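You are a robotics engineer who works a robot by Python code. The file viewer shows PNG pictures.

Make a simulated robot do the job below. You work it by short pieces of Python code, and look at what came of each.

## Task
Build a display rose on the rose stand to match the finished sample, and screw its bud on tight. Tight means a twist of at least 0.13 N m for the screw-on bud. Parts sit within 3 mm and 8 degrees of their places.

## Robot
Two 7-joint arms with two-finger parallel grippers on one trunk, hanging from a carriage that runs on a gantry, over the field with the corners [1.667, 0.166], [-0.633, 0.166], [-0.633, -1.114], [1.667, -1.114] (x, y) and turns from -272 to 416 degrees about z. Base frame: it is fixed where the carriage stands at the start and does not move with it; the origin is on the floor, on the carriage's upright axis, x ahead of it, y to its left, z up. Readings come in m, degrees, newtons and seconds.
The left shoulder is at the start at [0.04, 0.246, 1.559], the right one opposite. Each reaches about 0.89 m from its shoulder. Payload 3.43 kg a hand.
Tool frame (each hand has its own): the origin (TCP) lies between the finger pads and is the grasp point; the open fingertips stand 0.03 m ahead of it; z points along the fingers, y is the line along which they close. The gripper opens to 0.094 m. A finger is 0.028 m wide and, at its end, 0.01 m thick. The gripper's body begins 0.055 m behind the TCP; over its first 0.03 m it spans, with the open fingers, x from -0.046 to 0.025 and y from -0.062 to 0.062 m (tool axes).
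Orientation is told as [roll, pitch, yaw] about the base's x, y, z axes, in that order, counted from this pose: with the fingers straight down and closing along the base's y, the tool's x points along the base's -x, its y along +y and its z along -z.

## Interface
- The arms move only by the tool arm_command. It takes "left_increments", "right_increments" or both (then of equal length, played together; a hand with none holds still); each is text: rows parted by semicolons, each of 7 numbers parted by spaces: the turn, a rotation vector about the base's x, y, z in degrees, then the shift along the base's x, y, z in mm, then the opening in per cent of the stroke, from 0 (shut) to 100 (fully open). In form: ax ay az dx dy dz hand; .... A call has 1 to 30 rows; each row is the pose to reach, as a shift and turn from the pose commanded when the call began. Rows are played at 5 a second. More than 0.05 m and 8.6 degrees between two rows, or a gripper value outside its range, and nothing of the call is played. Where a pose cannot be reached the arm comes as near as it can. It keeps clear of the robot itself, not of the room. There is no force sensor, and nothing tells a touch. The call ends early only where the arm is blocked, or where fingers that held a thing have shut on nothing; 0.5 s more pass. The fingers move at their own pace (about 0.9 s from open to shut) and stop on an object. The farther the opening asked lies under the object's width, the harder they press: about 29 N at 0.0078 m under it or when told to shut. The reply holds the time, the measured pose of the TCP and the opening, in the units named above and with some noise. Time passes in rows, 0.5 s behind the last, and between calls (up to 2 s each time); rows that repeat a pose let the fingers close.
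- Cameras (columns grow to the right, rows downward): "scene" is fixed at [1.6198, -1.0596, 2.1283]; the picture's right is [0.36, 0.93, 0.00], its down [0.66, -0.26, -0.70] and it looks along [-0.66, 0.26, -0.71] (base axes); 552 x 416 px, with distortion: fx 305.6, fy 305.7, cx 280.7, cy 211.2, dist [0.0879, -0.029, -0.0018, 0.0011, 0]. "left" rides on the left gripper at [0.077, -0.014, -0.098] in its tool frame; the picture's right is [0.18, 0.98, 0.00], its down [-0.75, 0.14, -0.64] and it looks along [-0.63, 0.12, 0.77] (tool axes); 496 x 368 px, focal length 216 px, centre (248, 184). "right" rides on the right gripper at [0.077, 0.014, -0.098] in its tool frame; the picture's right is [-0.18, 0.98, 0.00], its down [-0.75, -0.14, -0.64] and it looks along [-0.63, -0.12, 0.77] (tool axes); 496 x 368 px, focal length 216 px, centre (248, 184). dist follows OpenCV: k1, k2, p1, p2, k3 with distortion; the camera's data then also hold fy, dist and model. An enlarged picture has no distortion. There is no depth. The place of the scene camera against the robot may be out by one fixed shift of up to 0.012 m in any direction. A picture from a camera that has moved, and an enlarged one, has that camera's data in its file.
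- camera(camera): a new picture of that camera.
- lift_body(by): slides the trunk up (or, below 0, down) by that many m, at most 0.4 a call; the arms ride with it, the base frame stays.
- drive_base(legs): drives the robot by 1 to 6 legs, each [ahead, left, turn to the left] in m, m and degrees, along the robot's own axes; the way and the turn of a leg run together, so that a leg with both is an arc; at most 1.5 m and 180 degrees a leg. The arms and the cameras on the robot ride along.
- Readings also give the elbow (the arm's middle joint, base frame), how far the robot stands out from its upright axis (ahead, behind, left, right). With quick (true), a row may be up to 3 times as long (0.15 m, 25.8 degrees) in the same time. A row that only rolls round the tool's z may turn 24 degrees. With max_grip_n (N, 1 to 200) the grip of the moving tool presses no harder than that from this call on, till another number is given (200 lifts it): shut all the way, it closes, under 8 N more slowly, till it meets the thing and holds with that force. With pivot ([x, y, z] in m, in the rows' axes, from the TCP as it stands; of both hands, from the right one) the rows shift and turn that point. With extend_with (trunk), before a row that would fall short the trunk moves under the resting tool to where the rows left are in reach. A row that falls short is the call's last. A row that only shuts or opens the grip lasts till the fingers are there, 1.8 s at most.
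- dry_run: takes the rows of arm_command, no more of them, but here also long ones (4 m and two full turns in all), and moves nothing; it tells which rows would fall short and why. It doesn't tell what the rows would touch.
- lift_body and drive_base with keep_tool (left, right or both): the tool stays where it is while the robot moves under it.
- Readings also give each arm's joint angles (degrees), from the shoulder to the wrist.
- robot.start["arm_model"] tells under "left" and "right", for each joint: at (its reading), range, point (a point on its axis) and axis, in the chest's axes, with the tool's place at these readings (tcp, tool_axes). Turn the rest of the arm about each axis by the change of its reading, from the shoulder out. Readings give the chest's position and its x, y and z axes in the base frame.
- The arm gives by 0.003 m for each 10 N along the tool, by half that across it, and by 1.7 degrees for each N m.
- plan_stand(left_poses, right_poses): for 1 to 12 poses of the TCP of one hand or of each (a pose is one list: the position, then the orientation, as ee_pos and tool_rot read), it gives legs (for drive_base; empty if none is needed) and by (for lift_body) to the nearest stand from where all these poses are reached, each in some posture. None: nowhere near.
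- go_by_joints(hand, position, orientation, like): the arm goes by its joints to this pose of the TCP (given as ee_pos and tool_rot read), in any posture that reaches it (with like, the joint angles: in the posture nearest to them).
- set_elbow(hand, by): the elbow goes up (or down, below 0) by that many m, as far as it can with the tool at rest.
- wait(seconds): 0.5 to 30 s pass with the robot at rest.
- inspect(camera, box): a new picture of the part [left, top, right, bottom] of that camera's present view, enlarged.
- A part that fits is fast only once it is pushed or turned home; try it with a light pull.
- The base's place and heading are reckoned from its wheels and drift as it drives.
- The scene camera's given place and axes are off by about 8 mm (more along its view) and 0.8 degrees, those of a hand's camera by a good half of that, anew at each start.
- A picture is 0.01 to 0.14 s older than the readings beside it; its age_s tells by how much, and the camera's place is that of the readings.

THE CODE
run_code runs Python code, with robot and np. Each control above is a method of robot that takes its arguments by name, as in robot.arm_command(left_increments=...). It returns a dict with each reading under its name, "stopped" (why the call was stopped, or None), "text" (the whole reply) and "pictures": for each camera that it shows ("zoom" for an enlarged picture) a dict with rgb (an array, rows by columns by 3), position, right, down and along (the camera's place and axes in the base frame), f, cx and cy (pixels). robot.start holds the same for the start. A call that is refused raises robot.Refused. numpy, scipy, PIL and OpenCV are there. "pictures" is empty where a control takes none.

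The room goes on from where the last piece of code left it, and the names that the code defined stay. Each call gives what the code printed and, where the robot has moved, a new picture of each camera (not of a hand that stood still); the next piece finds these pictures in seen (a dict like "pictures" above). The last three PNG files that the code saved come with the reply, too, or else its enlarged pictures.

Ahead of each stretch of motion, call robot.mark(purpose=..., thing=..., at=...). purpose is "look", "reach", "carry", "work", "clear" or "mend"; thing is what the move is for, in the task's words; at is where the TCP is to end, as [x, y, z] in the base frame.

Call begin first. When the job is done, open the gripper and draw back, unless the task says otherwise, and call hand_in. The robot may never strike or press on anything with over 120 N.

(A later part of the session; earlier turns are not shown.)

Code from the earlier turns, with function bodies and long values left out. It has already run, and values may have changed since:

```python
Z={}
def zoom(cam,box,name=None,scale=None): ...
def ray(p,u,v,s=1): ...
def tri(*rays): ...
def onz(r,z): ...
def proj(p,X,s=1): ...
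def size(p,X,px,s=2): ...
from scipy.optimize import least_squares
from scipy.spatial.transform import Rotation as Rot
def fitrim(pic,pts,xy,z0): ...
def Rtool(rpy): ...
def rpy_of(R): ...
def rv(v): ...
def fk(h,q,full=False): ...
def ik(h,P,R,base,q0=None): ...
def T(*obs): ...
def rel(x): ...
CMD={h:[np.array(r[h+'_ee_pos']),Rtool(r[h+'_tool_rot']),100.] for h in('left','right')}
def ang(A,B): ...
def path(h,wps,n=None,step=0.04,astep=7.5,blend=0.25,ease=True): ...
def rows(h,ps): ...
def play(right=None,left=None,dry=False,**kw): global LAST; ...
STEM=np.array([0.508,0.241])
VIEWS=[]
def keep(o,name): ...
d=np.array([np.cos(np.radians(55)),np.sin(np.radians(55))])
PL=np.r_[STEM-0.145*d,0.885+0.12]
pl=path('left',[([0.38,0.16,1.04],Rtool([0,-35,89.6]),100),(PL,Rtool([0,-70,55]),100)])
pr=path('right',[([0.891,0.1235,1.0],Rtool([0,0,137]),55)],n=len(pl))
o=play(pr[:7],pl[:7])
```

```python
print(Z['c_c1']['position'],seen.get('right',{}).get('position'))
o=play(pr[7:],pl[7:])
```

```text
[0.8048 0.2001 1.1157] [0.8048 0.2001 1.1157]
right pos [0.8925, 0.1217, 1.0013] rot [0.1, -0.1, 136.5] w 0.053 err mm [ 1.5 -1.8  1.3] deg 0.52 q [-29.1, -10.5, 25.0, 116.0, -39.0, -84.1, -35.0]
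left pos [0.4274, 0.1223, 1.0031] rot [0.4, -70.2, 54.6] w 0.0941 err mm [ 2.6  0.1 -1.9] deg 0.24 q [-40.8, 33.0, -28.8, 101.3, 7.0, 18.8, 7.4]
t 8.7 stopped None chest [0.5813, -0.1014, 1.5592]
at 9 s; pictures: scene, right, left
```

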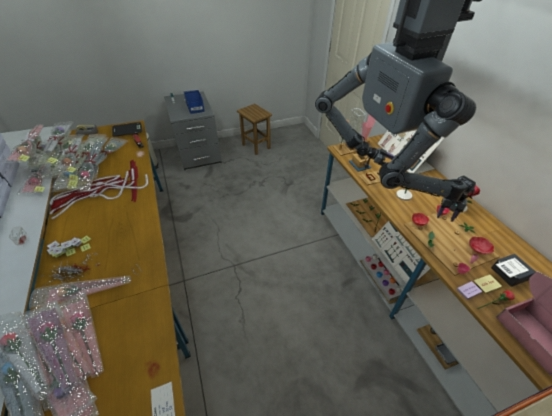

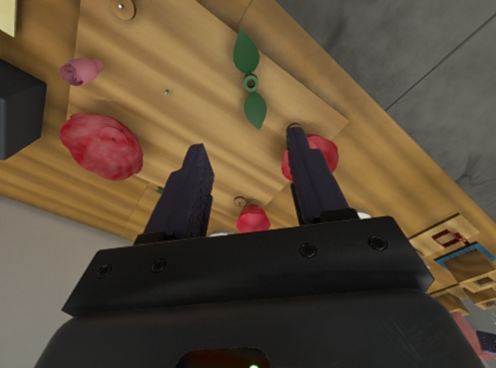

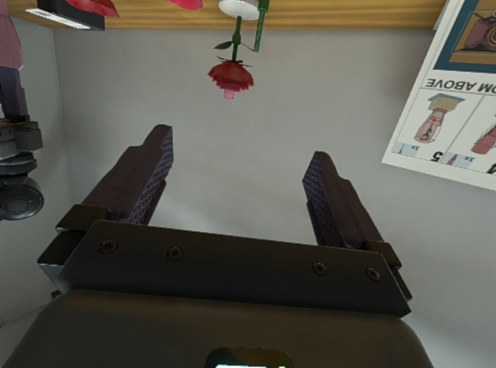

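View /workdir/runs/start0/c_stemR.png

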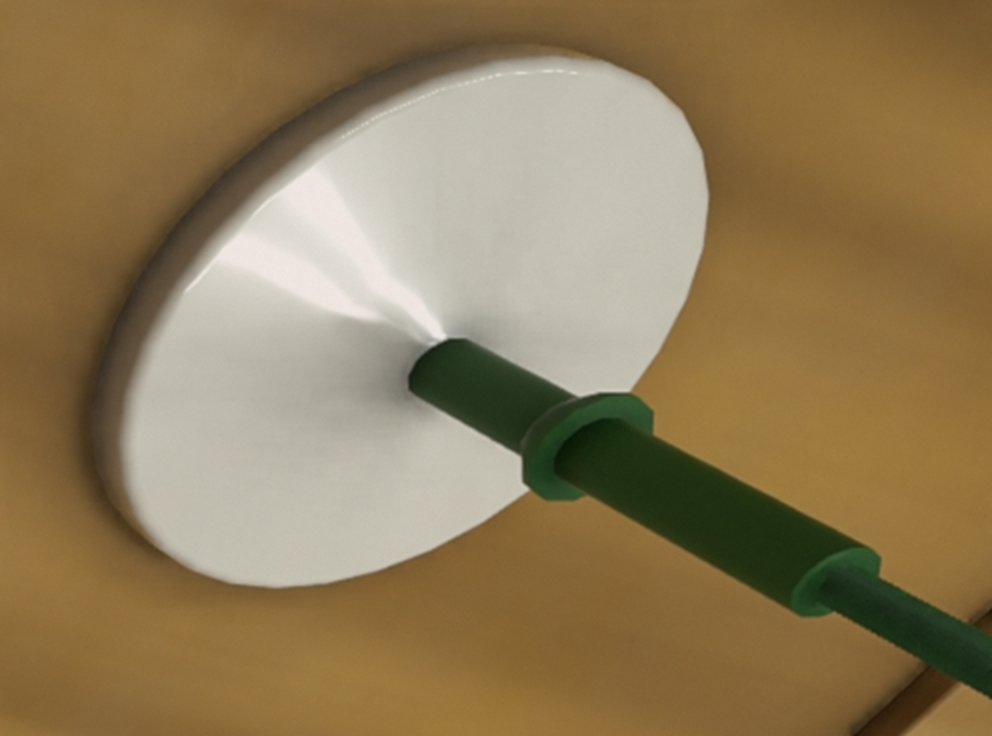

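```python
zoom('right',[180,24,324,132],'d_leaf',2)
zoom('right',[48,0,188,105],'d_bud',2)
zoom('right',[50,104,170,194],'d_c1',2)
```

```text
at 9 s; pictures: d_leaf.png, d_bud.png, d_c1.png
```

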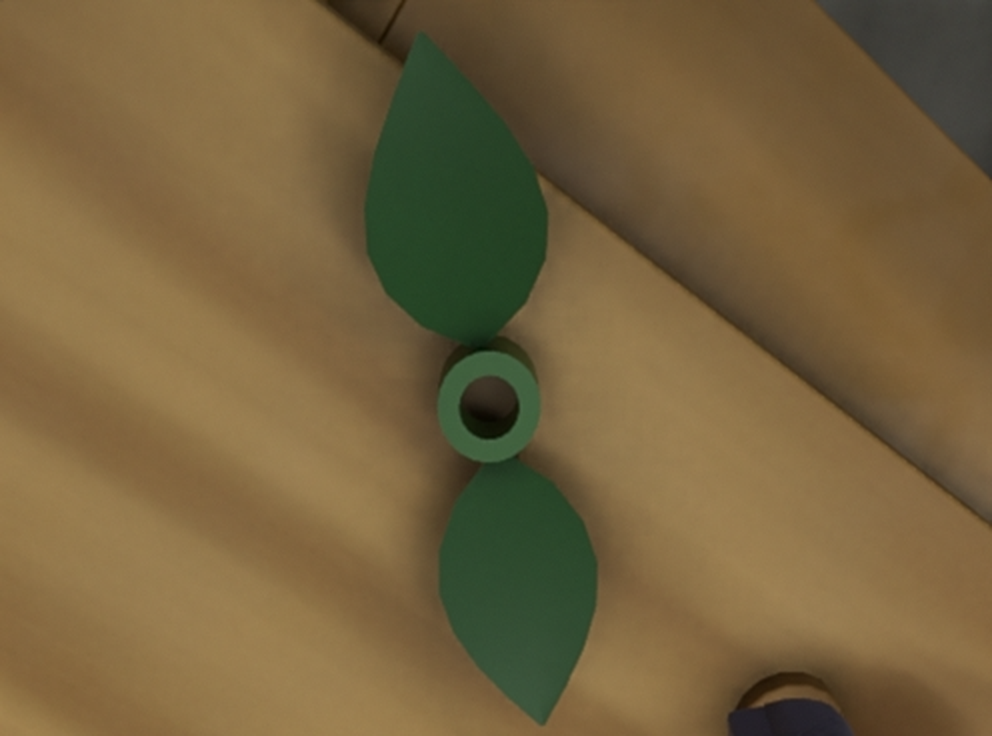

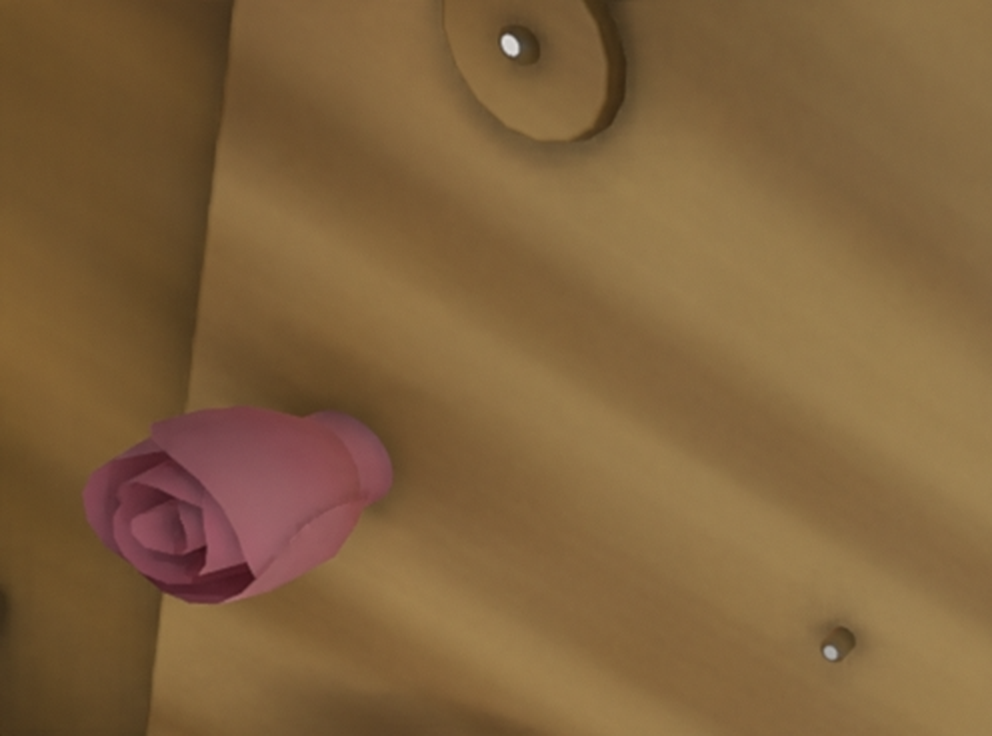

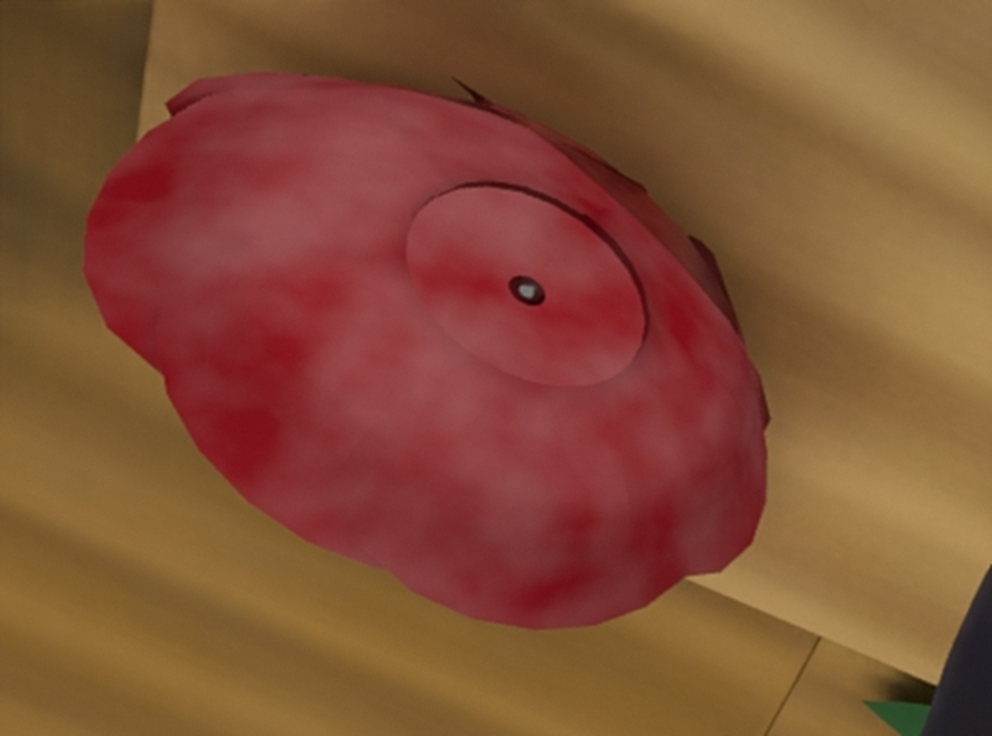

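```python
zoom('left',[185,25,289,103],'d_sampleL',2)
zoom('right',[180,112,356,244],'d_fing',2)
```

```text
at 9 s; pictures: d_sampleL.png, d_fing.png
```

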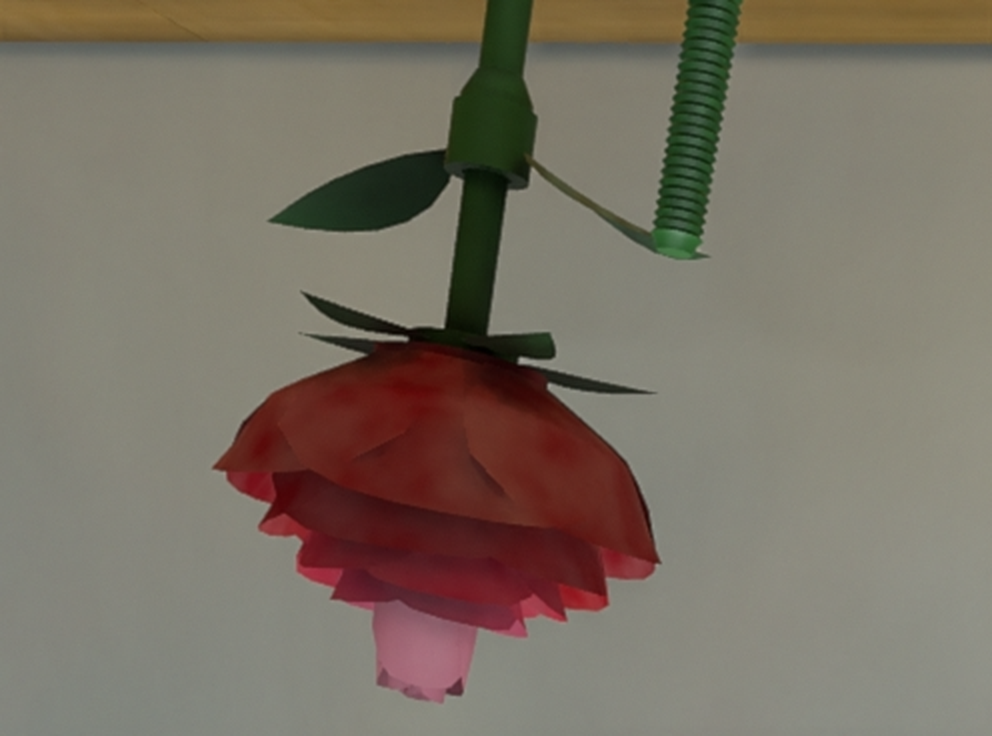

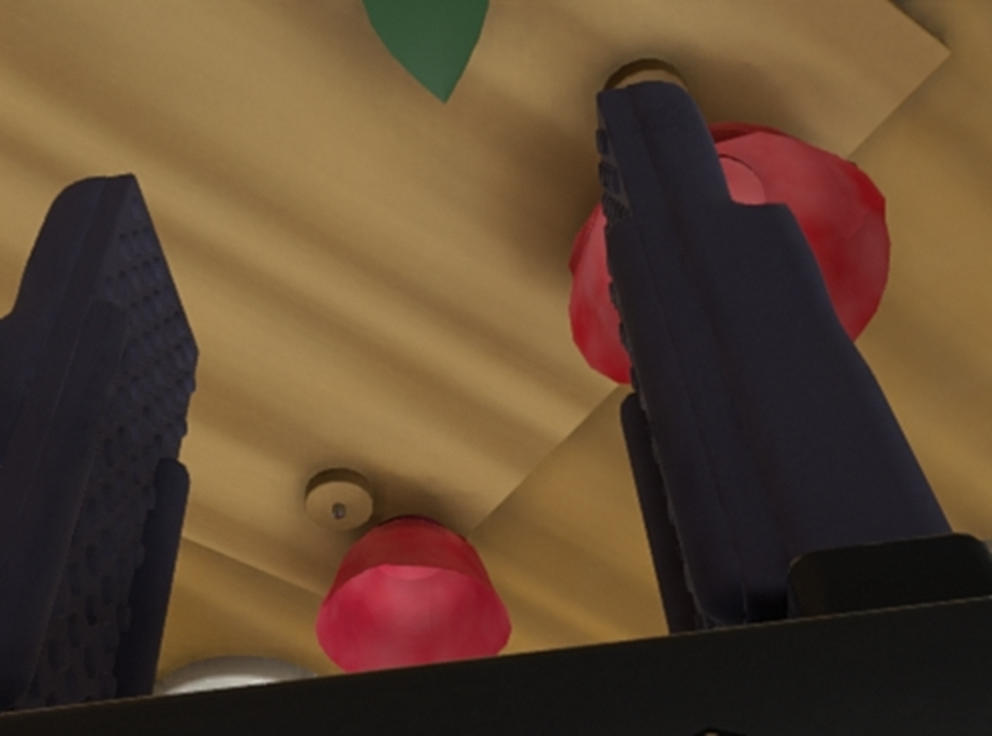

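```python
o=robot.lift_body(by=-0.12);print(o['text'])
for h in CMD: CMD[h][0]=CMD[h][0]+[0,0,-0.12]
```

```text
time: 10.7
left_ee_pos: [0.4263, 0.1213, 0.8844]
left_tool_rot: [0.2, -70.2, 54.7]
left_width: 0.0941
left_joint angles: [-40.7, 33.2, -29.1, 101.5, 7.3, 18.6, 7.6]
left_elbow: [0.163, -0.2294, 1.2009]
right_ee_pos: [0.8931, 0.1213, 0.8801]
right_tool_rot: [0.1, -0.1, 136.4]
right_width: 0.053
right_joint angles: [-29.0, -10.4, 25.2, 116.0, -40.1, -84.2, -33.9]
right_elbow: [0.7789, -0.2038, 1.1293]
trunk travel left (down, up): [-0.592, 0.189]
robot x, y, heading: [0.58, -0.098, 89.5]
stands out: [0.282, 0.213, 0.501, 0.38]
chest position: [0.5811, -0.1023, 1.4394]
chest axes: [[0.0068, 1.0, 0.0], [-1.0, 0.0068, -0.0001], [-0.0001, 0.0, 1.0]]
at 11 s; pictures: scene, right, left
```

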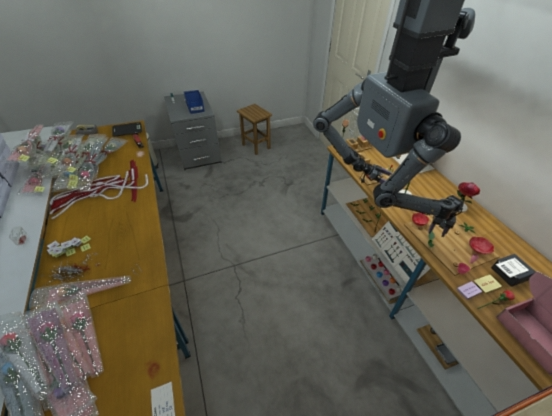

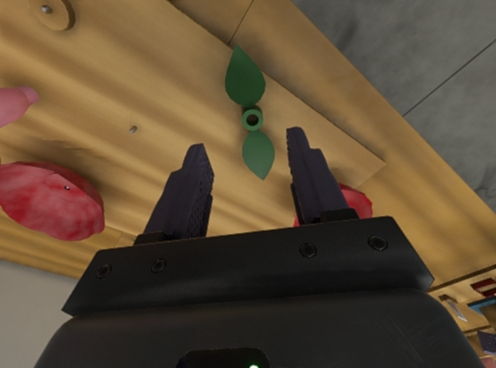

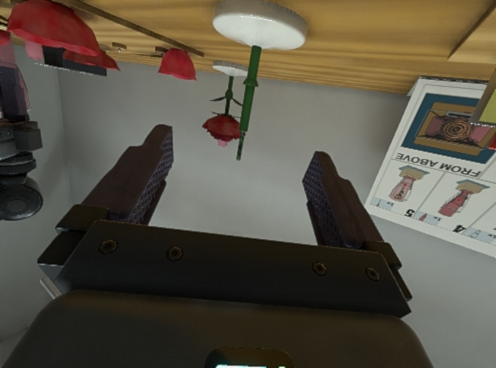

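```python
zoom('right',[156,40,348,184],'e_leaf',2)
zoom('right',[0,0,272,204],'e_pins',2)
zoom('left',[174,68,302,164],'e_stem',2)
```

```text
at 11 s; pictures: e_leaf.png, e_pins.png, e_stem.png
```

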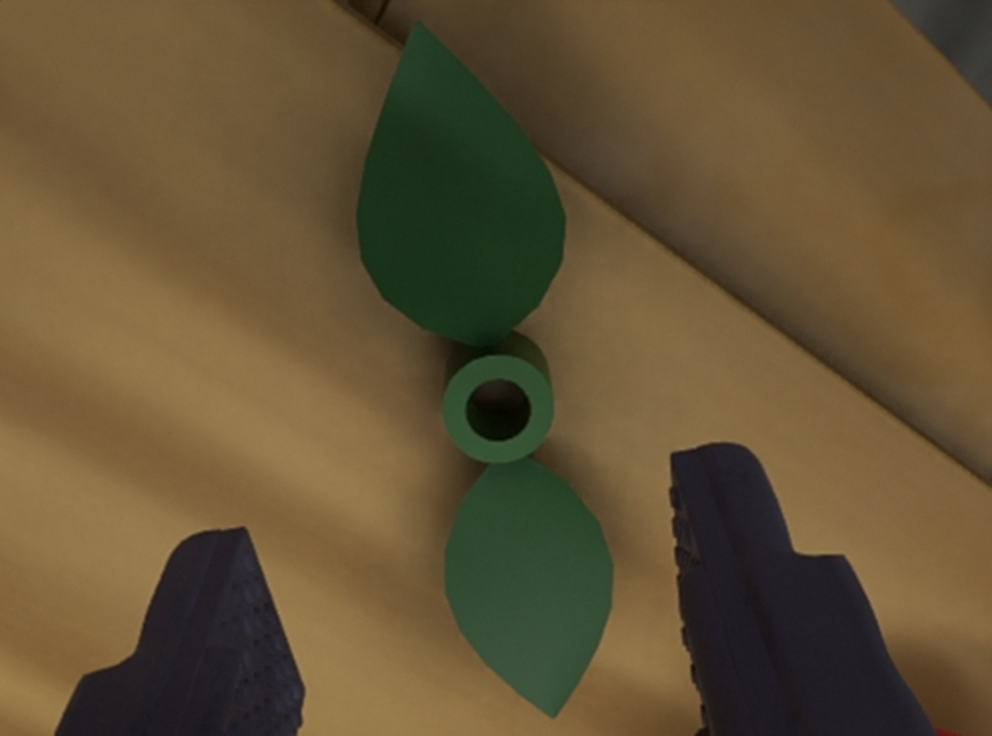

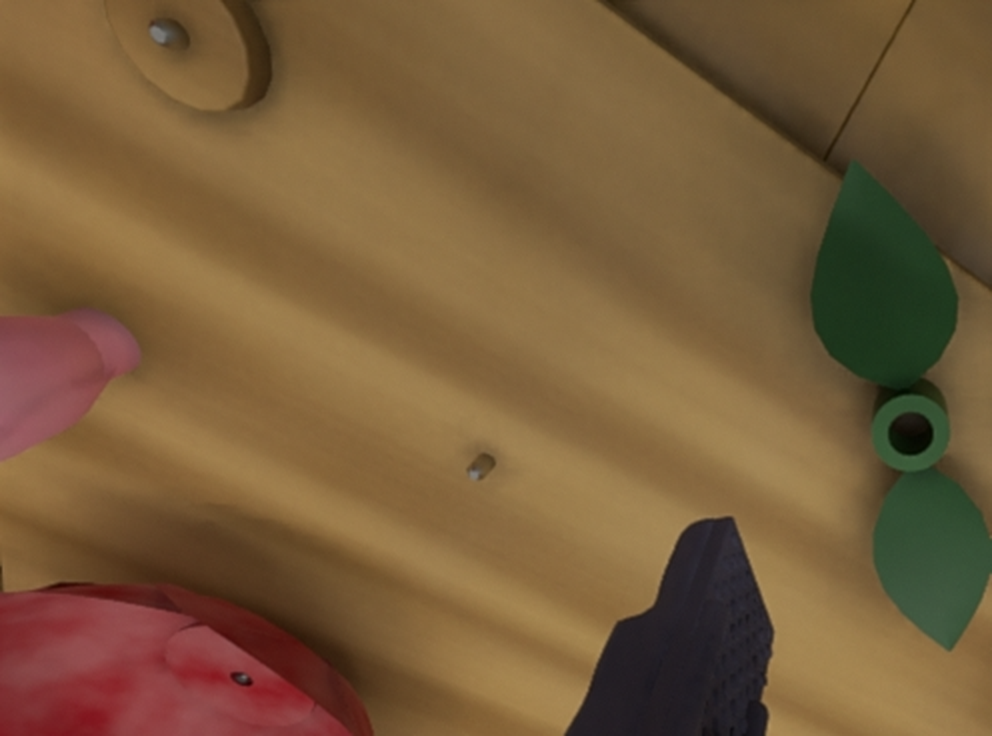

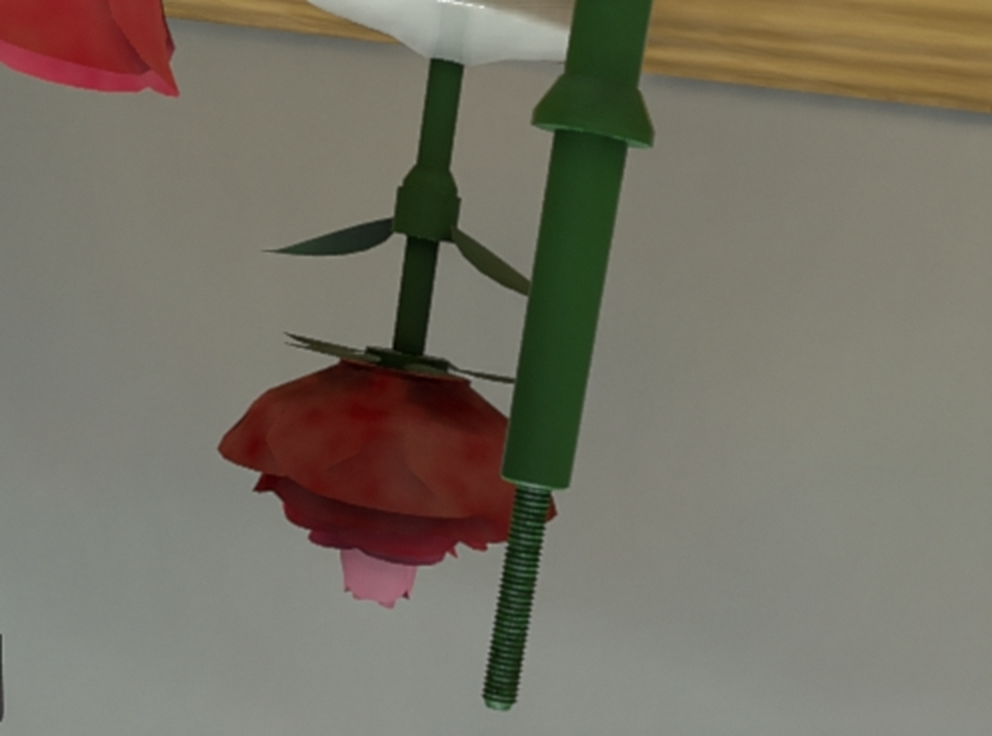

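```python
zoom('left',[0,0,128,96],'e_c2',2)
zoom('left',[125,35,205,95],'e_c3',2)
zoom('left',[186,88,270,151],'e_sample',2)
```

```text
at 11 s; pictures: e_c2.png, e_c3.png, e_sample.png
```

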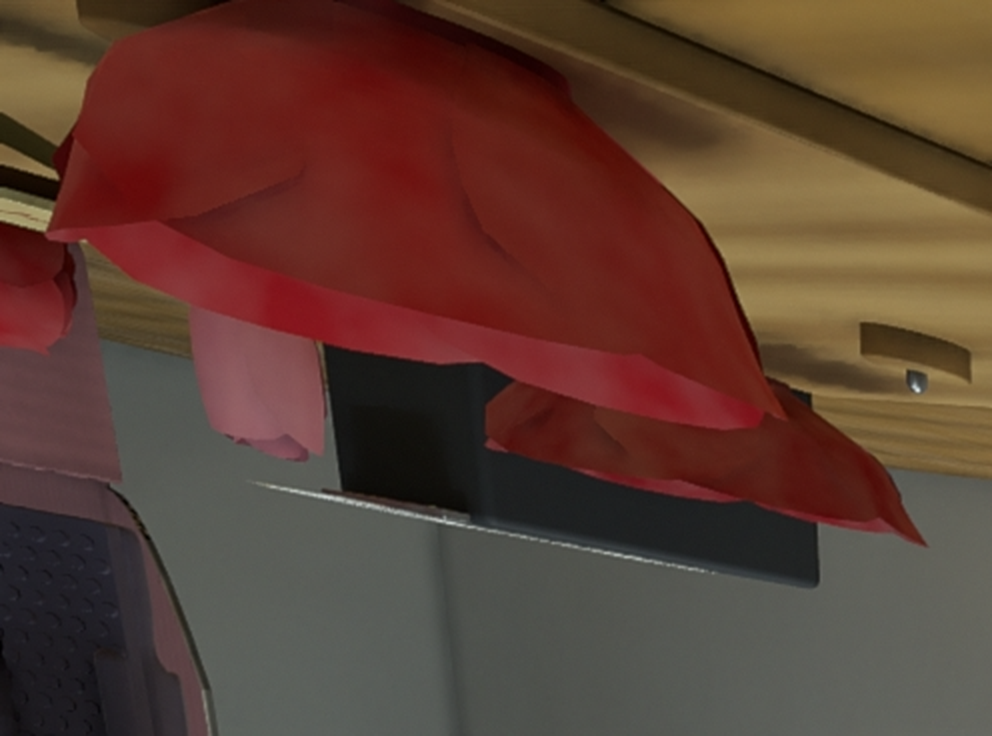

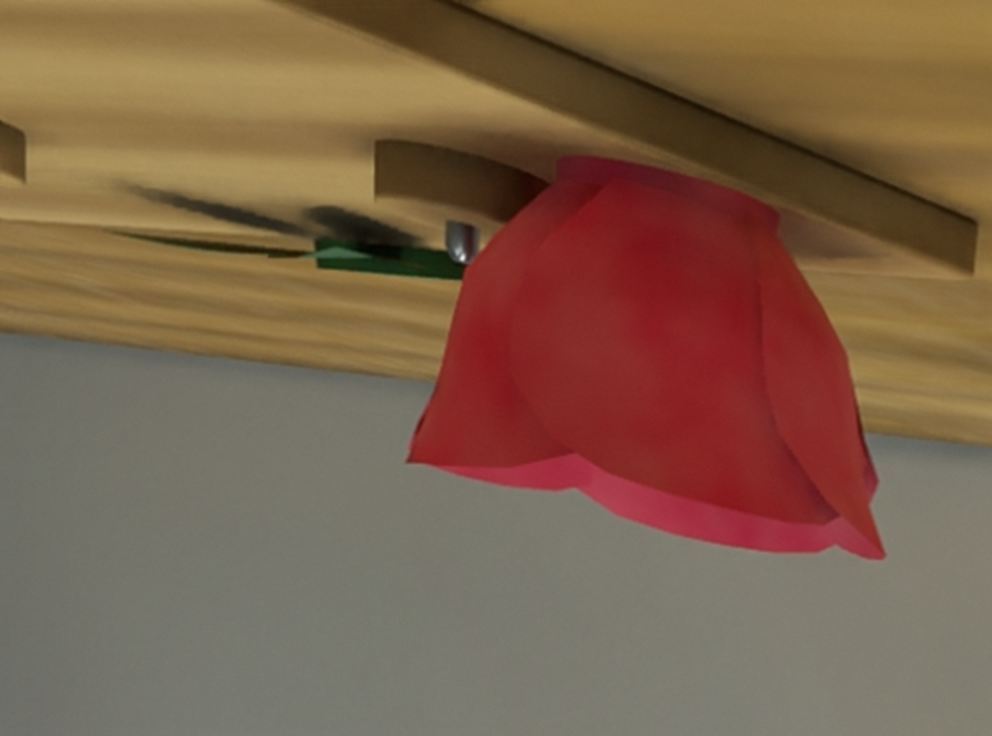

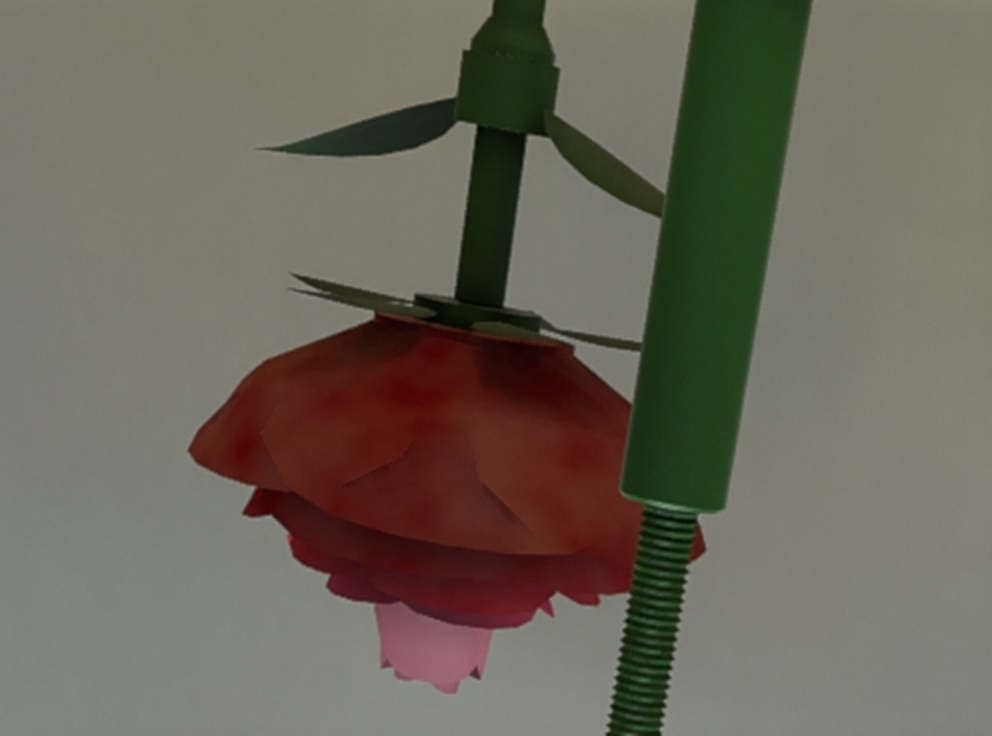

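```python
def nominal(h):
    s=1 if h=='right' else -1
    a=np.radians(10.66);t=np.radians(40)
    along=np.array([-np.sin(t)*np.cos(a),-s*np.sin(t)*np.sin(a),np.cos(t)]);right=np.array([-s*np.sin(a),np.cos(a),0]);down=np.cross(along,right)
    return np.array([0.0768,s*0.0142,-0.098]),np.c_[right,down,along]
NOM={h:nominal(h) for h in('left','right')}
CAMOF={}
for n in Z: CAMOF[n]='scene' if n.startswith('s_') else 'right'
for n in ['l_stem','l_parts','l_sample','a_stem','b_stem','b_sampleL','c_stem','c_sampleL','d_sampleL','e_stem','e_c2','e_c3','e_sample']: CAMOF[n]='left'
_zoom=zoom
def zoom(cam,box,name=None,scale=2):
    if name: CAMOF[name]=cam
    return _zoom(cam,[int(round(b)) for b in box],name,scale)
def camR(p): return Rot.from_matrix(np.c_[p['right'],p['down'],p['along']]).as_matrix()
def toolpose(p,h):
    Rt=camR(p)@NOM[h][1].T; return np.array(p['position'])-Rt@NOM[h][0],Rt
OBS={
'tip':[('s_stem',572,220),('l_stem',442,588),('a_stem',125,684),('b_stem',139,667),('c_stem',334,663),('d_sampleL',677,253),('e_stem',499,708)],
'shoulder':[('c_stem',405,373),('c_stemR',835,581),('b_stem',279,575),('a_stem',272,585),('e_sample',674,503)],
'flange':[('c_stemR',592,447),('b_stem',433,476),('a_stem',430,476),('e_stem',593,135)],
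'pinK':[('s_p3',567,661),('c_calyx',391,137),('e_c2',919,391)],
'pin3':[('s_p3',325,375),('c_c3',274,212),('d_fing',339,515),('e_c3',463,261)],
'pin4':[('s_p2',285,548),('d_bud',510,45),('e_pins',157,33)],
'pinL':[('s_p2',256,303),('d_bud',830,652),('e_pins',474,475)],
'h1':[('s_p2',651,286),('c_c1',525,374),('d_c1',527,290),('e_pins',241,679)],
'h2':[('s_p1',395,313),('a_c2',599,190),('r_parts',465,234)],
'h3':[('a_c3',454,307),('c_c3',536,301)],
'hK':[('s_p3',758,584),('r_parts',937,380),('a_calyx',497,418),('b_calyx',501,398),('c_calyx',427,540)],
'k0':[('a_calyx',411,116),('b_calyx',540,26),('s_p3',580,529),('c_calyx',608,420)],
'k1':[('a_calyx',811,219),('b_calyx',881,469),('s_p3',685,477),('c_calyx',638,652)],
'k2':[('a_calyx',744,549),('b_calyx',700,728),('s_p3',884,581)],
'k3':[('a_calyx',359,660),('b_calyx',266,537),('s_p3',904,705),('c_calyx',193,517)],
'k4':[('a_calyx',132,420),('b_calyx',106,77),('s_p3',714,676),('c_calyx',302,318)],
'hL':[('a_leaf',533,343),('s_p1',608,630),('d_leaf',489,407),('e_leaf',498,409)],
'lA':[('a_leaf',935,253),('s_p1',635,461),('d_leaf',544,725),('e_leaf',554,717)],
'lB':[('a_leaf',57,494),('s_p1',616,752),('d_leaf',420,31),('e_leaf',417,21)],
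'sA':[('a_sample',651,156),('b_sampleL',605,421),('s_sample2',400,245),('b_sample',852,248),('c_sampleL',714,412),('c_sample',789,579),('d_sampleL',711,257),('l_sample',765,549)],
'sB':[('b_sampleL',46,324),('s_sample2',856,680),('c_sampleL',290,331),('c_sample',149,428),('d_sampleL',267,221),('e_sample',257,149)],
'sk1':[('a_sample',531,204),('b_sampleL',404,382),('b_sample',713,145),('c_sampleL',576,427),('d_sampleL',551,333)],
'sk2':[('b_sampleL',100,276),('c_sampleL',333,356),('d_sampleL',301,291),('e_sample',289,272)],
'sk3':[('s_sample2',865,536),('c_sampleL',314,415),('d_sampleL',299,333),('c_sample',211,547),('e_sample',289,289)],
'bc1':[('s_p1',155,338),('l_parts',13,316),('d_fing',950,52)],
'bc2':[('l_parts',583,366),('a_c3',819,373),('e_c3',974,274)],
}
FOBS=[('r_parts',178,105,1,1,.094),('r_parts',176,277,-1,1,.094),('a_sample',57,234,1,1,.094),('a_sample',51,485,-1,1,.094),('b_sample',273,533,1,-1,.094),
('c_calyx',498,650,1,-1,.0711),('c_c3',870,383,1,1,.0711),('d_fing',133,175,1,-1,.053),('d_fing',198,352,-1,-1,.053),('d_fing',597,94,1,1,.053),('e_leaf',245,527,1,-1,.053),('e_leaf',305,690,-1,-1,.053),('e_leaf',671,454,1,1,.053)]
def vkey(n): return (CAMOF[n],)+tuple(np.round(Z[n]['position'],4))
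def era(n): return 0 if n[:2] in('l_','r_') else 1 if n[:2]=='a_' else 2
def BA(verbose=True):
    global CAL,LM,VC
    names=list(OBS);vk=sorted({vkey(o[0]) for l in OBS.values() for o in l if CAMOF[o[0]]!='scene'})
    pics={o[0] for l in OBS.values() for o in l}
    rep={vkey(n):n for n in pics}
    tp={k:(toolpose(Z[n],CAMOF[n]) if CAMOF[n]!='scene' else (Z[n]['position'],camR(Z[n]))) for k,n in rep.items()}
    X0=np.array([T(*OBS[n])[0] for n in names])
    nv=len(vk);i0=27+6*nv
    def mount(x,h):
        m=x[0:6] if h=='right' else x[6:12]
        return NOM[h][0]+m[:3]/1000,rv(m[3:])@NOM[h][1]
    def cams(x):
        out={}
        for k,n in rep.items():
            P,R=tp[k]
            if k[0]=='scene': out[k]=(P+x[12:15]/1000,rv(x[15:18])@R);continue
            v=x[27+6*vk.index(k):][:6];mp,mR=mount(x,k[0])
            R=rv(v[3:])@R;P=P+v[:3]/1000
            P,R=P+R@mp,R@mR
            e=era(n)
            if e<2:
                b=x[18+3*e:][:3];Q=rv([0,0,b[2]]);P=Q@(P-[.4,0,0])+[.4+b[0]/1000,b[1]/1000,0];R=Q@R
            out[k]=(P,R)
        return out
    def uvray(n,u,v):
        p=Z[n];d=np.array([(u/2-p['cx'])/p['f'],(v/2-p['cy'])/p['f'],1]);return d/np.linalg.norm(d)
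    def res(x,show=False):
        cs=cams(x);X=X0+x[i0:].reshape(-1,3)/1000;r=[]
        for j,n in enumerate(names):
            for pic,u,v in OBS[n]:
                P,R=cs[vkey(pic)];q=R.T@(X[j]-P);dd=np.linalg.norm(q)
                e=(q/dd-uvray(pic,u,v));r.append(e/(0.0004 if CAMOF[pic]=='scene' else 0.0008))
                if show and np.linalg.norm(e)*dd>0.0009: print('  big',n,pic,round(np.linalg.norm(e)*dd*1000,2))
        mp,mR=mount(x,'right')
        for pic,u,v,sx,sy,w in FOBS:
            q=mR.T@(np.array([sx*(0.014+x[24]/1000),sy*(w/2+x[25]/1000),0.03+x[26]/1000])-mp)
            r.append((q/np.linalg.norm(q)-uvray(pic,u,v))/0.002)
        pr=np.r_[[3]*3,[.4]*3,[3]*3,[.4]*3,[12]*3,[1]*3,[8,8,.7]*2,[1,1,.7],([.6]*3+[.08]*3)*nv]
        return np.r_[np.concatenate(r),x[:i0]/pr]
    s=least_squares(res,np.zeros(i0+3*len(names)),loss='soft_l1',f_scale=2,max_nfev=15);x=s.x
    LM=dict(zip(names,X0+x[i0:].reshape(-1,3)/1000));VC=cams(x)
    CAL={'right':mount(x,'right'),'left':mount(x,'left'),'scene':[v for k,v in VC.items() if k[0]=='scene'][0]}
    if verbose:
        sd=np.sqrt(np.diag(np.linalg.inv(s.jac.T@s.jac)))
        res(x,True);print('cost',s.cost,len(s.fun));print('R',x[:6],sd[:6]);print('L',x[6:12],sd[6:12]);print('S',x[12:18]);print('base',x[18:24],'fing',x[24:27])
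        for i,k in enumerate(vk): print(rep[k],x[27+6*i:][:6].round(2))
        for n in names: print(n,LM[n])
BA()
```

```text
big pinK s_p3 0.96
  big lB s_p1 1.42
  big sk2 d_sampleL 1.11
  big sk2 e_sample 1.17
  big sk3 e_sample 2.4
cost 50.42240885591902 462
R [ 1.6193  1.4826 -0.775   0.1472  0.1977  0.1742] [0.5475 0.3239 0.7201 0.0958 0.1064 0.0833]
L [ 4.1591  3.1365 -0.7542  0.2293 -0.0974  0.0076] [0.9465 0.9908 0.975  0.0804 0.1321 0.0983]
S [ -4.2585  -1.5283 -12.0085   0.5668  -0.1177   0.3576]
base [-0.8761  0.4105 -0.0709  0.3243 -0.1531 -0.1062] fing [-0.1191  1.2066 -0.5195]
l_parts [ 0.   -0.12  0.02 -0.03  0.01 -0.03]
a_stem [-0.62  0.23 -0.41  0.03  0.07 -0.  ]
b_stem [-0.39  0.35 -0.07  0.01  0.01  0.11]
e_stem [ 0.67 -0.78 -0.32 -0.04  0.05 -0.07]
d_sampleL [-0.64  0.42 -0.04  0.06  0.    0.09]
c_stem [ 0.53 -0.22  0.45  0.03 -0.07 -0.08]
r_parts [-0.01  0.12  0.16  0.03 -0.02  0.02]
b_calyx [ 0.02 -0.23 -0.09 -0.02 -0.01 -0.01]
a_c3 [ 0.62 -0.23  0.36 -0.03 -0.02  0.02]
c_calyx [ 0.04 -0.69 -0.68 -0.1   0.    0.01]
d_bud [ 0.03  0.55  0.66  0.08  0.02 -0.04]
e_pins [-0.2   0.52 -0.02  0.    0.02 -0.04]
tip [0.5062 0.2399 0.9062]
shoulder [0.5061 0.2397 0.8699]
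flange [0.506  0.2395 0.8201]
pinK [0.8819 0.3108 0.7814]
pin3 [0.7655 0.3252 0.7817]
pin4 [1.0551 0.1431 0.782 ]
pinL [0.9769 0.2047 0.7781]
h1 [1.0166 0.3217 0.7825]
h2 [0.7452 0.1559 0.7737]
h3 [0.7271 0.3315 0.7736]
hK [0.8729 0.3934 0.7725]
k0 [0.8388 0.356  0.7758]
k1 [0.8267 0.4133 0.7655]
k2 [0.8782 0.4426 0.7605]
k3 [0.9222 0.403  0.7684]
k4 [0.8981 0.3497 0.7772]
hL [0.8866 0.1221 0.7828]
lA [0.8398 0.1655 0.796 ]
lB [0.9331 0.0787 0.7966]
sA [0.6483 0.4849 0.8479]
sB [0.7755 0.4757 0.8474]
sk1 [0.6685 0.4535 0.8723]
sk2 [0.7274 0.4351 0.8699]
sk3 [0.7621 0.4761 0.8726]
bc1 [0.7235 0.0784 0.7685]
bc2 [0.7085 0.377  0.7677]
at 11 s; pictures: none, as the robot has not moved
```

```python
def cal(n):
    p=dict(Z[n]);h=CAMOF[n]
    if h=='scene': P,R=CAL['scene']
    elif vkey(n) in VC: P,R=VC[vkey(n)]
    else:
        Pt,Rt=toolpose(p,h);P,R=Pt+Rt@CAL[h][0],Rt@CAL[h][1]
    p.update(position=P,right=R[:,0],down=R[:,1],along=R[:,2]);return p
def tcam(n):
    p=dict(Z[n]);P,R=CAL[CAMOF[n]];p.update(position=P,right=R[:,0],down=R[:,1],along=R[:,2]);return p
def cray(n,u,v): return ray(cal(n),u,v,2)
def tray(n,u,v): return ray(tcam(n),u,v,2)
def CT(*obs): return tri(*[cray(*o) for o in obs])
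print('collar',size(cal('e_leaf'),LM['hL'],111),size(cal('e_leaf'),LM['hL'],65),'stem',size(cal('e_sample'),LM['shoulder'],104),'pin',size(cal('e_sample'),LM['shoulder'],55))
CMD['right'][0]=CMD['right'][0]+[0.0017,-0.0015,0.0002];CMD['right'][1]=Rtool([0,0,136.6])
robot.mark(purpose='reach',thing='leaf pair',at=[0.8866,0.1221,0.803])
o=play(path('right',[([0.8866,0.1221,0.84],Rtool([0,0,137]),48),([0.8866,0.1221,0.803],Rtool([0,0,137]),42)],step=0.025))
```

```text
collar 0.02055235044157404 0.012035160168489304 stem 0.010549470591112156 pin 0.005579046947222775
right pos [0.8865, 0.1224, 0.8026] rot [0.2, 0.1, 137.0] w 0.0407 err mm [-0.1  0.3 -0.4] deg 0.22 q [-29.5, 4.4, 10.8, 101.4, -28.7, -70.9, -27.5]
t 12.2 stopped None chest [0.5811, -0.1024, 1.4394]
at 12 s; pictures: scene, right
```

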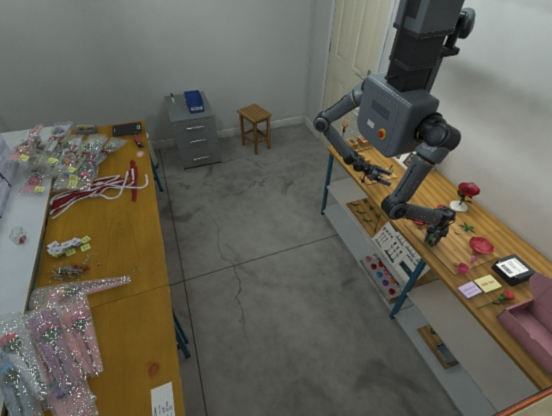

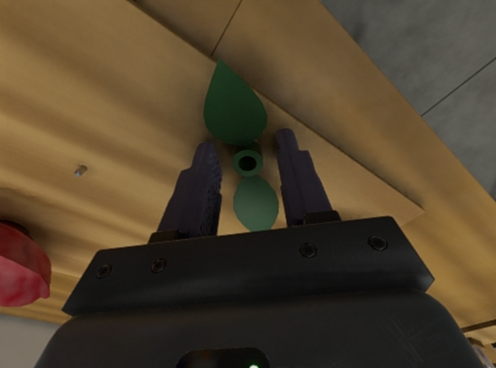

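```python
zoom('right',[180,100,324,208],'f_leaf',2)
print(toolpose(Z['f_leaf'],'right')[0],proj(cal('f_leaf'),LM['hL'],2))
```

```text
[0.8864 0.1218 0.8028] [461.9644 422.8138]
at 12 s; pictures: f_leaf.png
```

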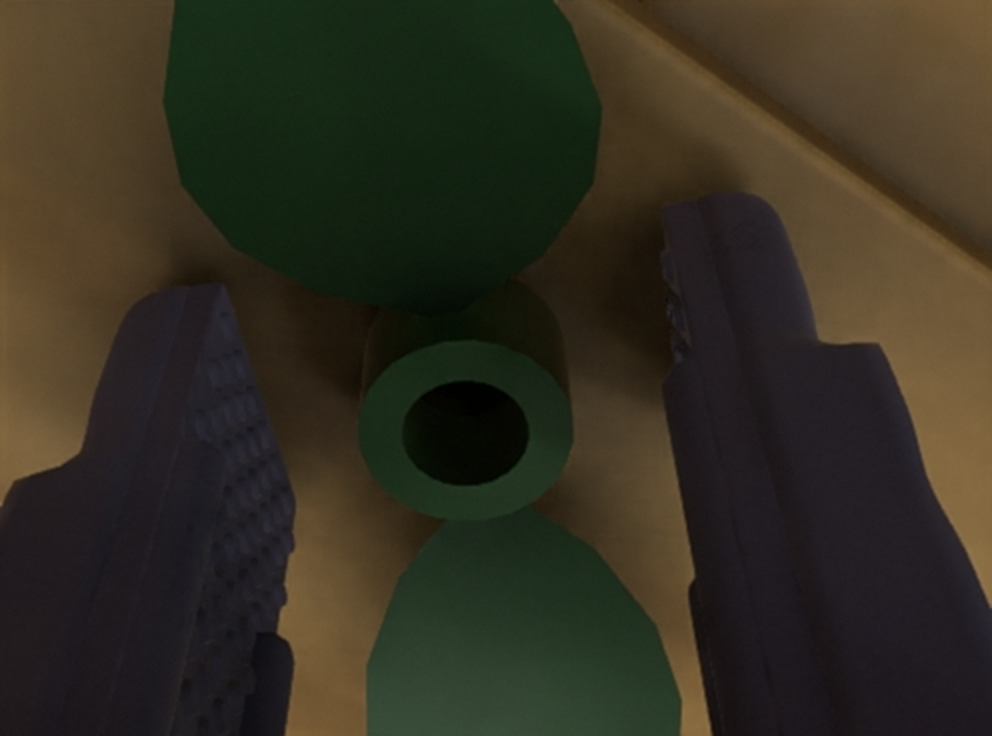

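```python
def grip(g,n=1,**kw):
    return play([[CMD['right'][0],CMD['right'][1],g]]*n,**kw)
o=grip(0,max_grip_n=12)
TIP=LM['tip'].copy()
pr=path('right',[([0.88,0.124,0.86],Rtool([0,0,139]),0),([0.64,0.20,0.965],Rtool([0,0,165]),0),([TIP[0]+0.01,TIP[1]-0.003,0.965],Rtool([0,0,176]),0),([TIP[0],TIP[1],0.948],Rtool([0,0,176]),0)])
play(pr+[[np.array([TIP[0],TIP[1],0.855]),Rtool([0,0,176]),0]],dry=True);print(len(pr))
zoom('right',[180,100,324,208],'g_leaf',2)
```

```text
right pos [0.8864, 0.1221, 0.8026] rot [0.2, 0.1, 137.1] w 0.0176 err mm [-0.2  0.  -0.4] deg 0.24 q [-29.5, 4.4, 10.8, 101.4, -28.7, -70.9, -27.5]
t 13.9 stopped None chest [0.5811, -0.1024, 1.4394]
every row is in reach
13
at 14 s; pictures: scene, right, g_leaf.png
```

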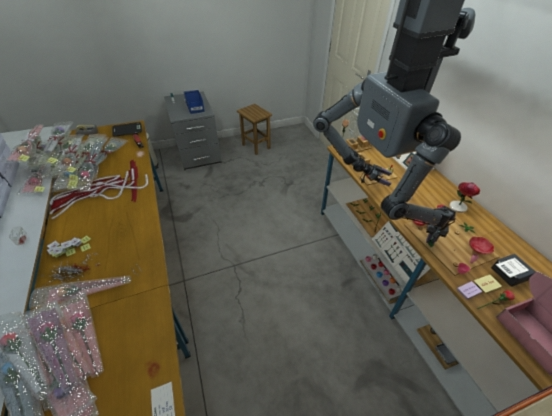

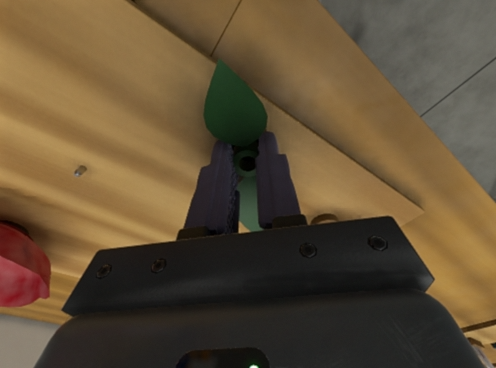

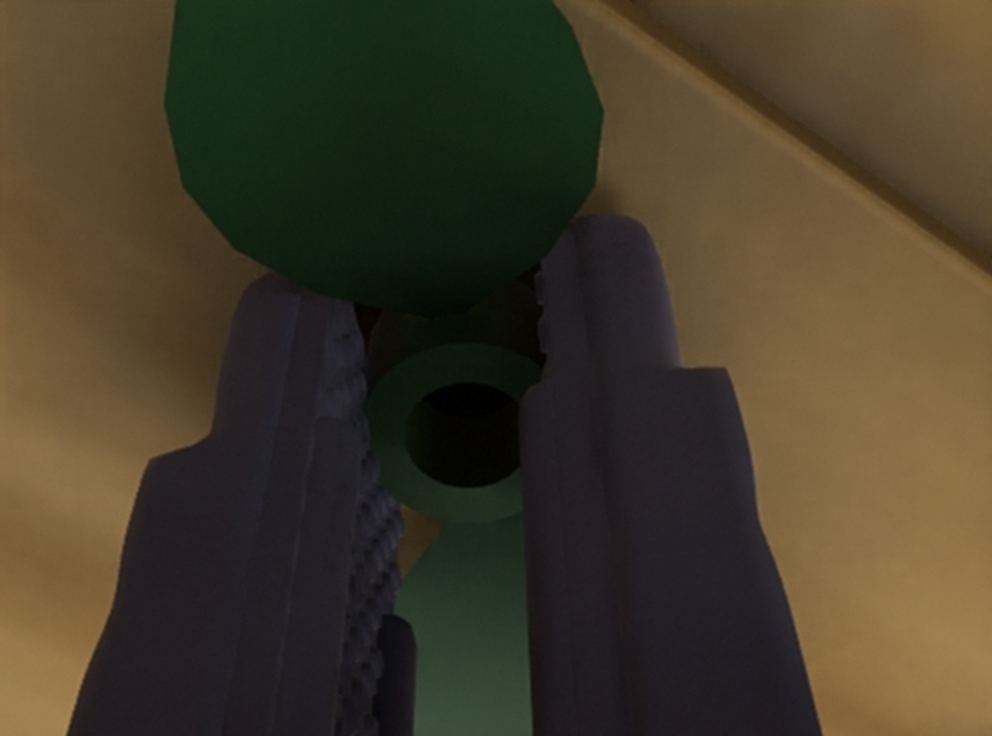

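```python
robot.mark(purpose='carry',thing='leaf pair',at=[TIP[0],TIP[1],0.855])
o=play(pr)
```

```text
right pos [0.5056, 0.2394, 0.9465] rot [-0.2, 0.2, 176.1] w 0.0175 err mm [-0.6 -0.5 -1.5] deg 0.3 q [4.9, -7.9, -42.2, 90.4, -16.4, -99.7, -27.7]
t 17.3 stopped None chest [0.5811, -0.1024, 1.4397]
at 17 s; pictures: scene, right
```

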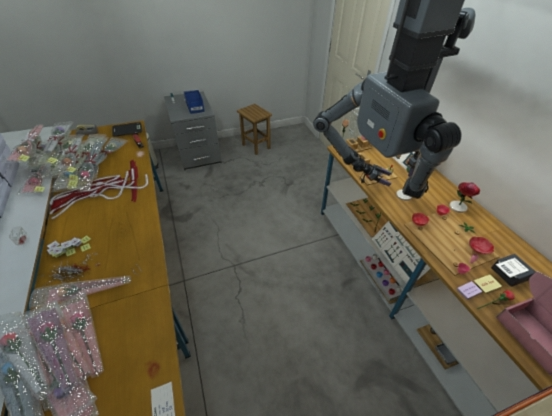

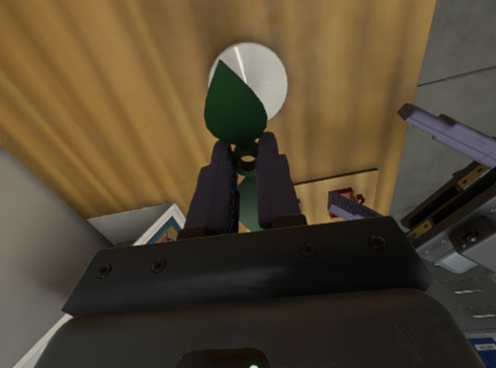

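```python
zoom('left',[198,135,282,198],'h_L',2)
zoom('right',[180,100,324,208],'h_R',2)
print(toolpose(Z['h_R'],'right')[0],proj(cal('h_R'),TIP,2),proj(cal('h_L'),TIP,2))
```

```text
[0.5055 0.2396 0.9464] [463.5266 311.7737] [467.2385 295.75  ]
at 17 s; pictures: h_L.png, h_R.png
```

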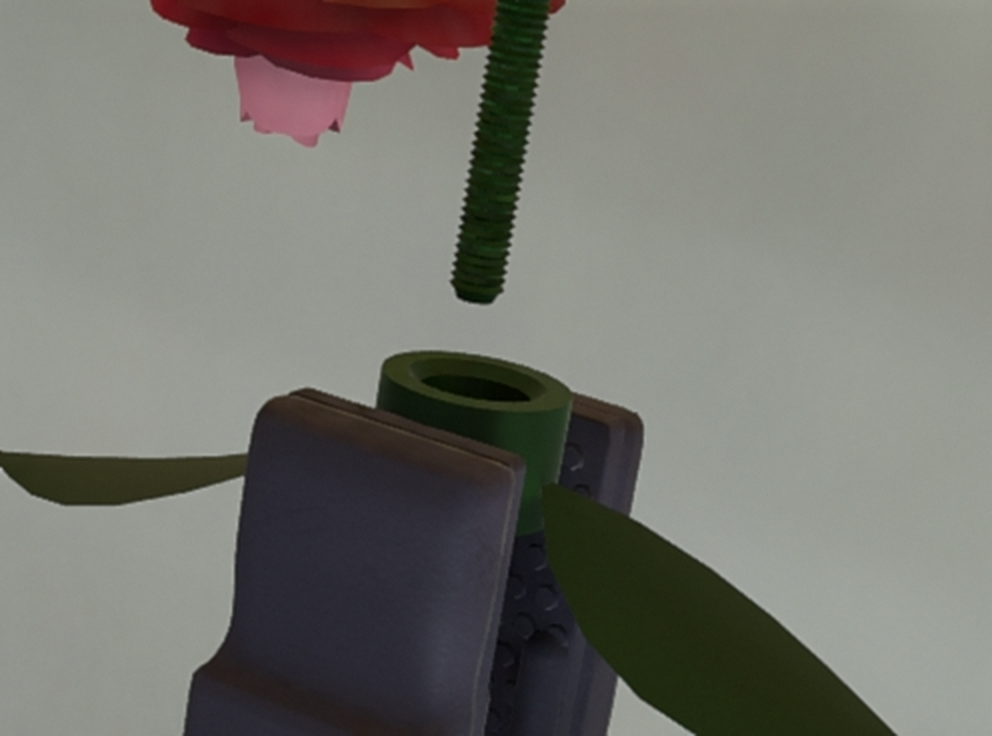

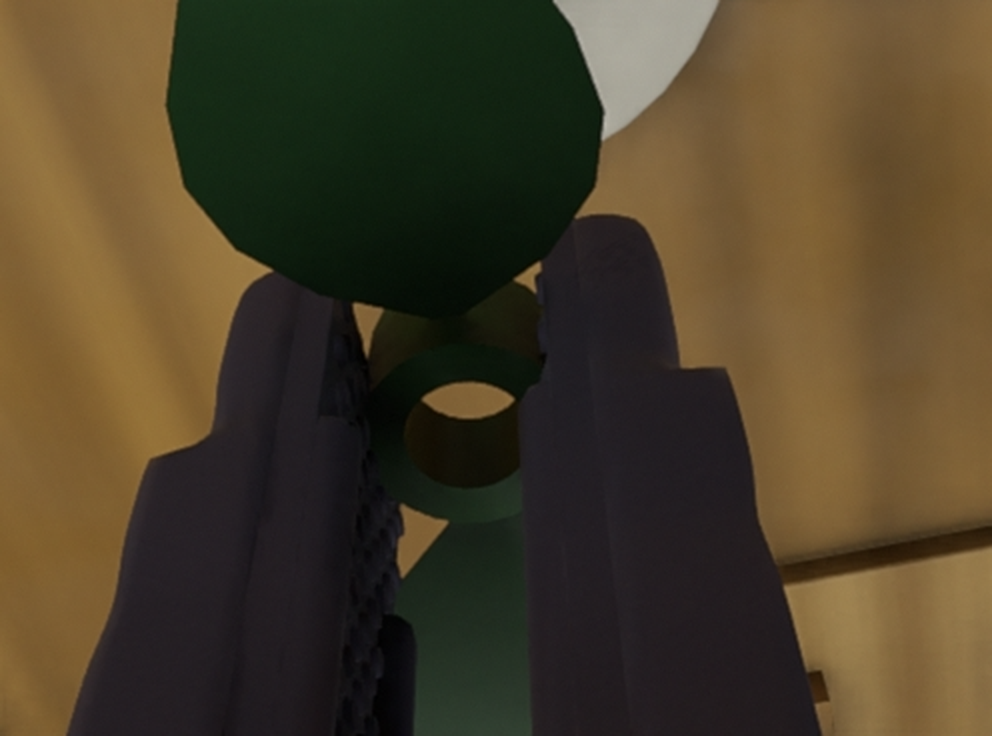

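```python
LFIX=VC[vkey('e_stem')]
_cal=cal
def cal(n):
    if CAMOF[n]=='left' and n[0]>='e' and n[:2]!='l_':
        p=dict(Z[n]);P,R=LFIX;p.update(position=P,right=R[:,0],down=R[:,1],along=R[:,2]);return p
    return _cal(n)
print(proj(cal('h_L'),TIP,2))
def rel(*ds,g=None,step=0.015,n=None,**kw):
    P,R,G=CMD['right']
    return play(path('right',[(P+np.array(d)/1000,R,G if g is None else g) for d in ds],step=step,n=n),**kw)
o=rel([1.7,0.2,-5],[1.7,0.2,-36])
```

```text
[476.6593 296.5505]
right pos [0.5097, 0.2407, 0.9125] rot [-0.2, 0.3, 176.1] w 0.0175 err mm [1.8 0.6 0.5] deg 0.37 q [5.6, -6.4, -43.1, 85.4, -16.2, -94.1, -27.0]
t 18.5 stopped None chest [0.581, -0.1024, 1.4397]
at 19 s; pictures: scene, right
```

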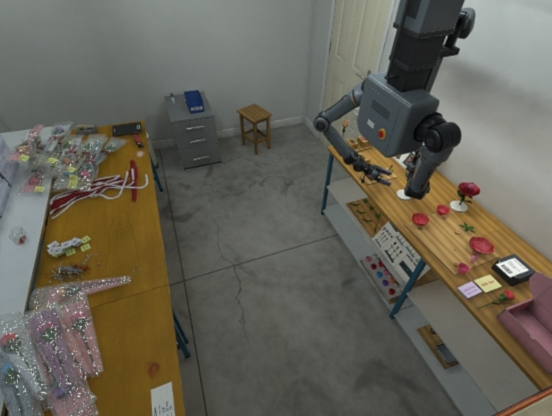

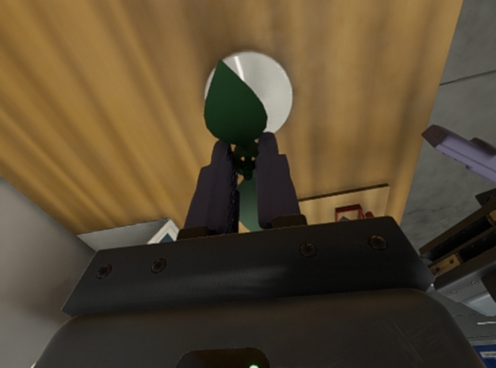

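```python
zoom('left',[200,110,284,173],'i_L',2)
zoom('right',[206,134,290,197],'i_R',2)
print(toolpose(Z['i_R'],'right')[0],proj(cal('i_R'),TIP,2),proj(cal('i_L'),TIP,2))
```

```text
[0.5091 0.2392 0.912 ] [492.0673 522.9143] [453.2593 588.7505]
at 19 s; pictures: i_L.png, i_R.png
```

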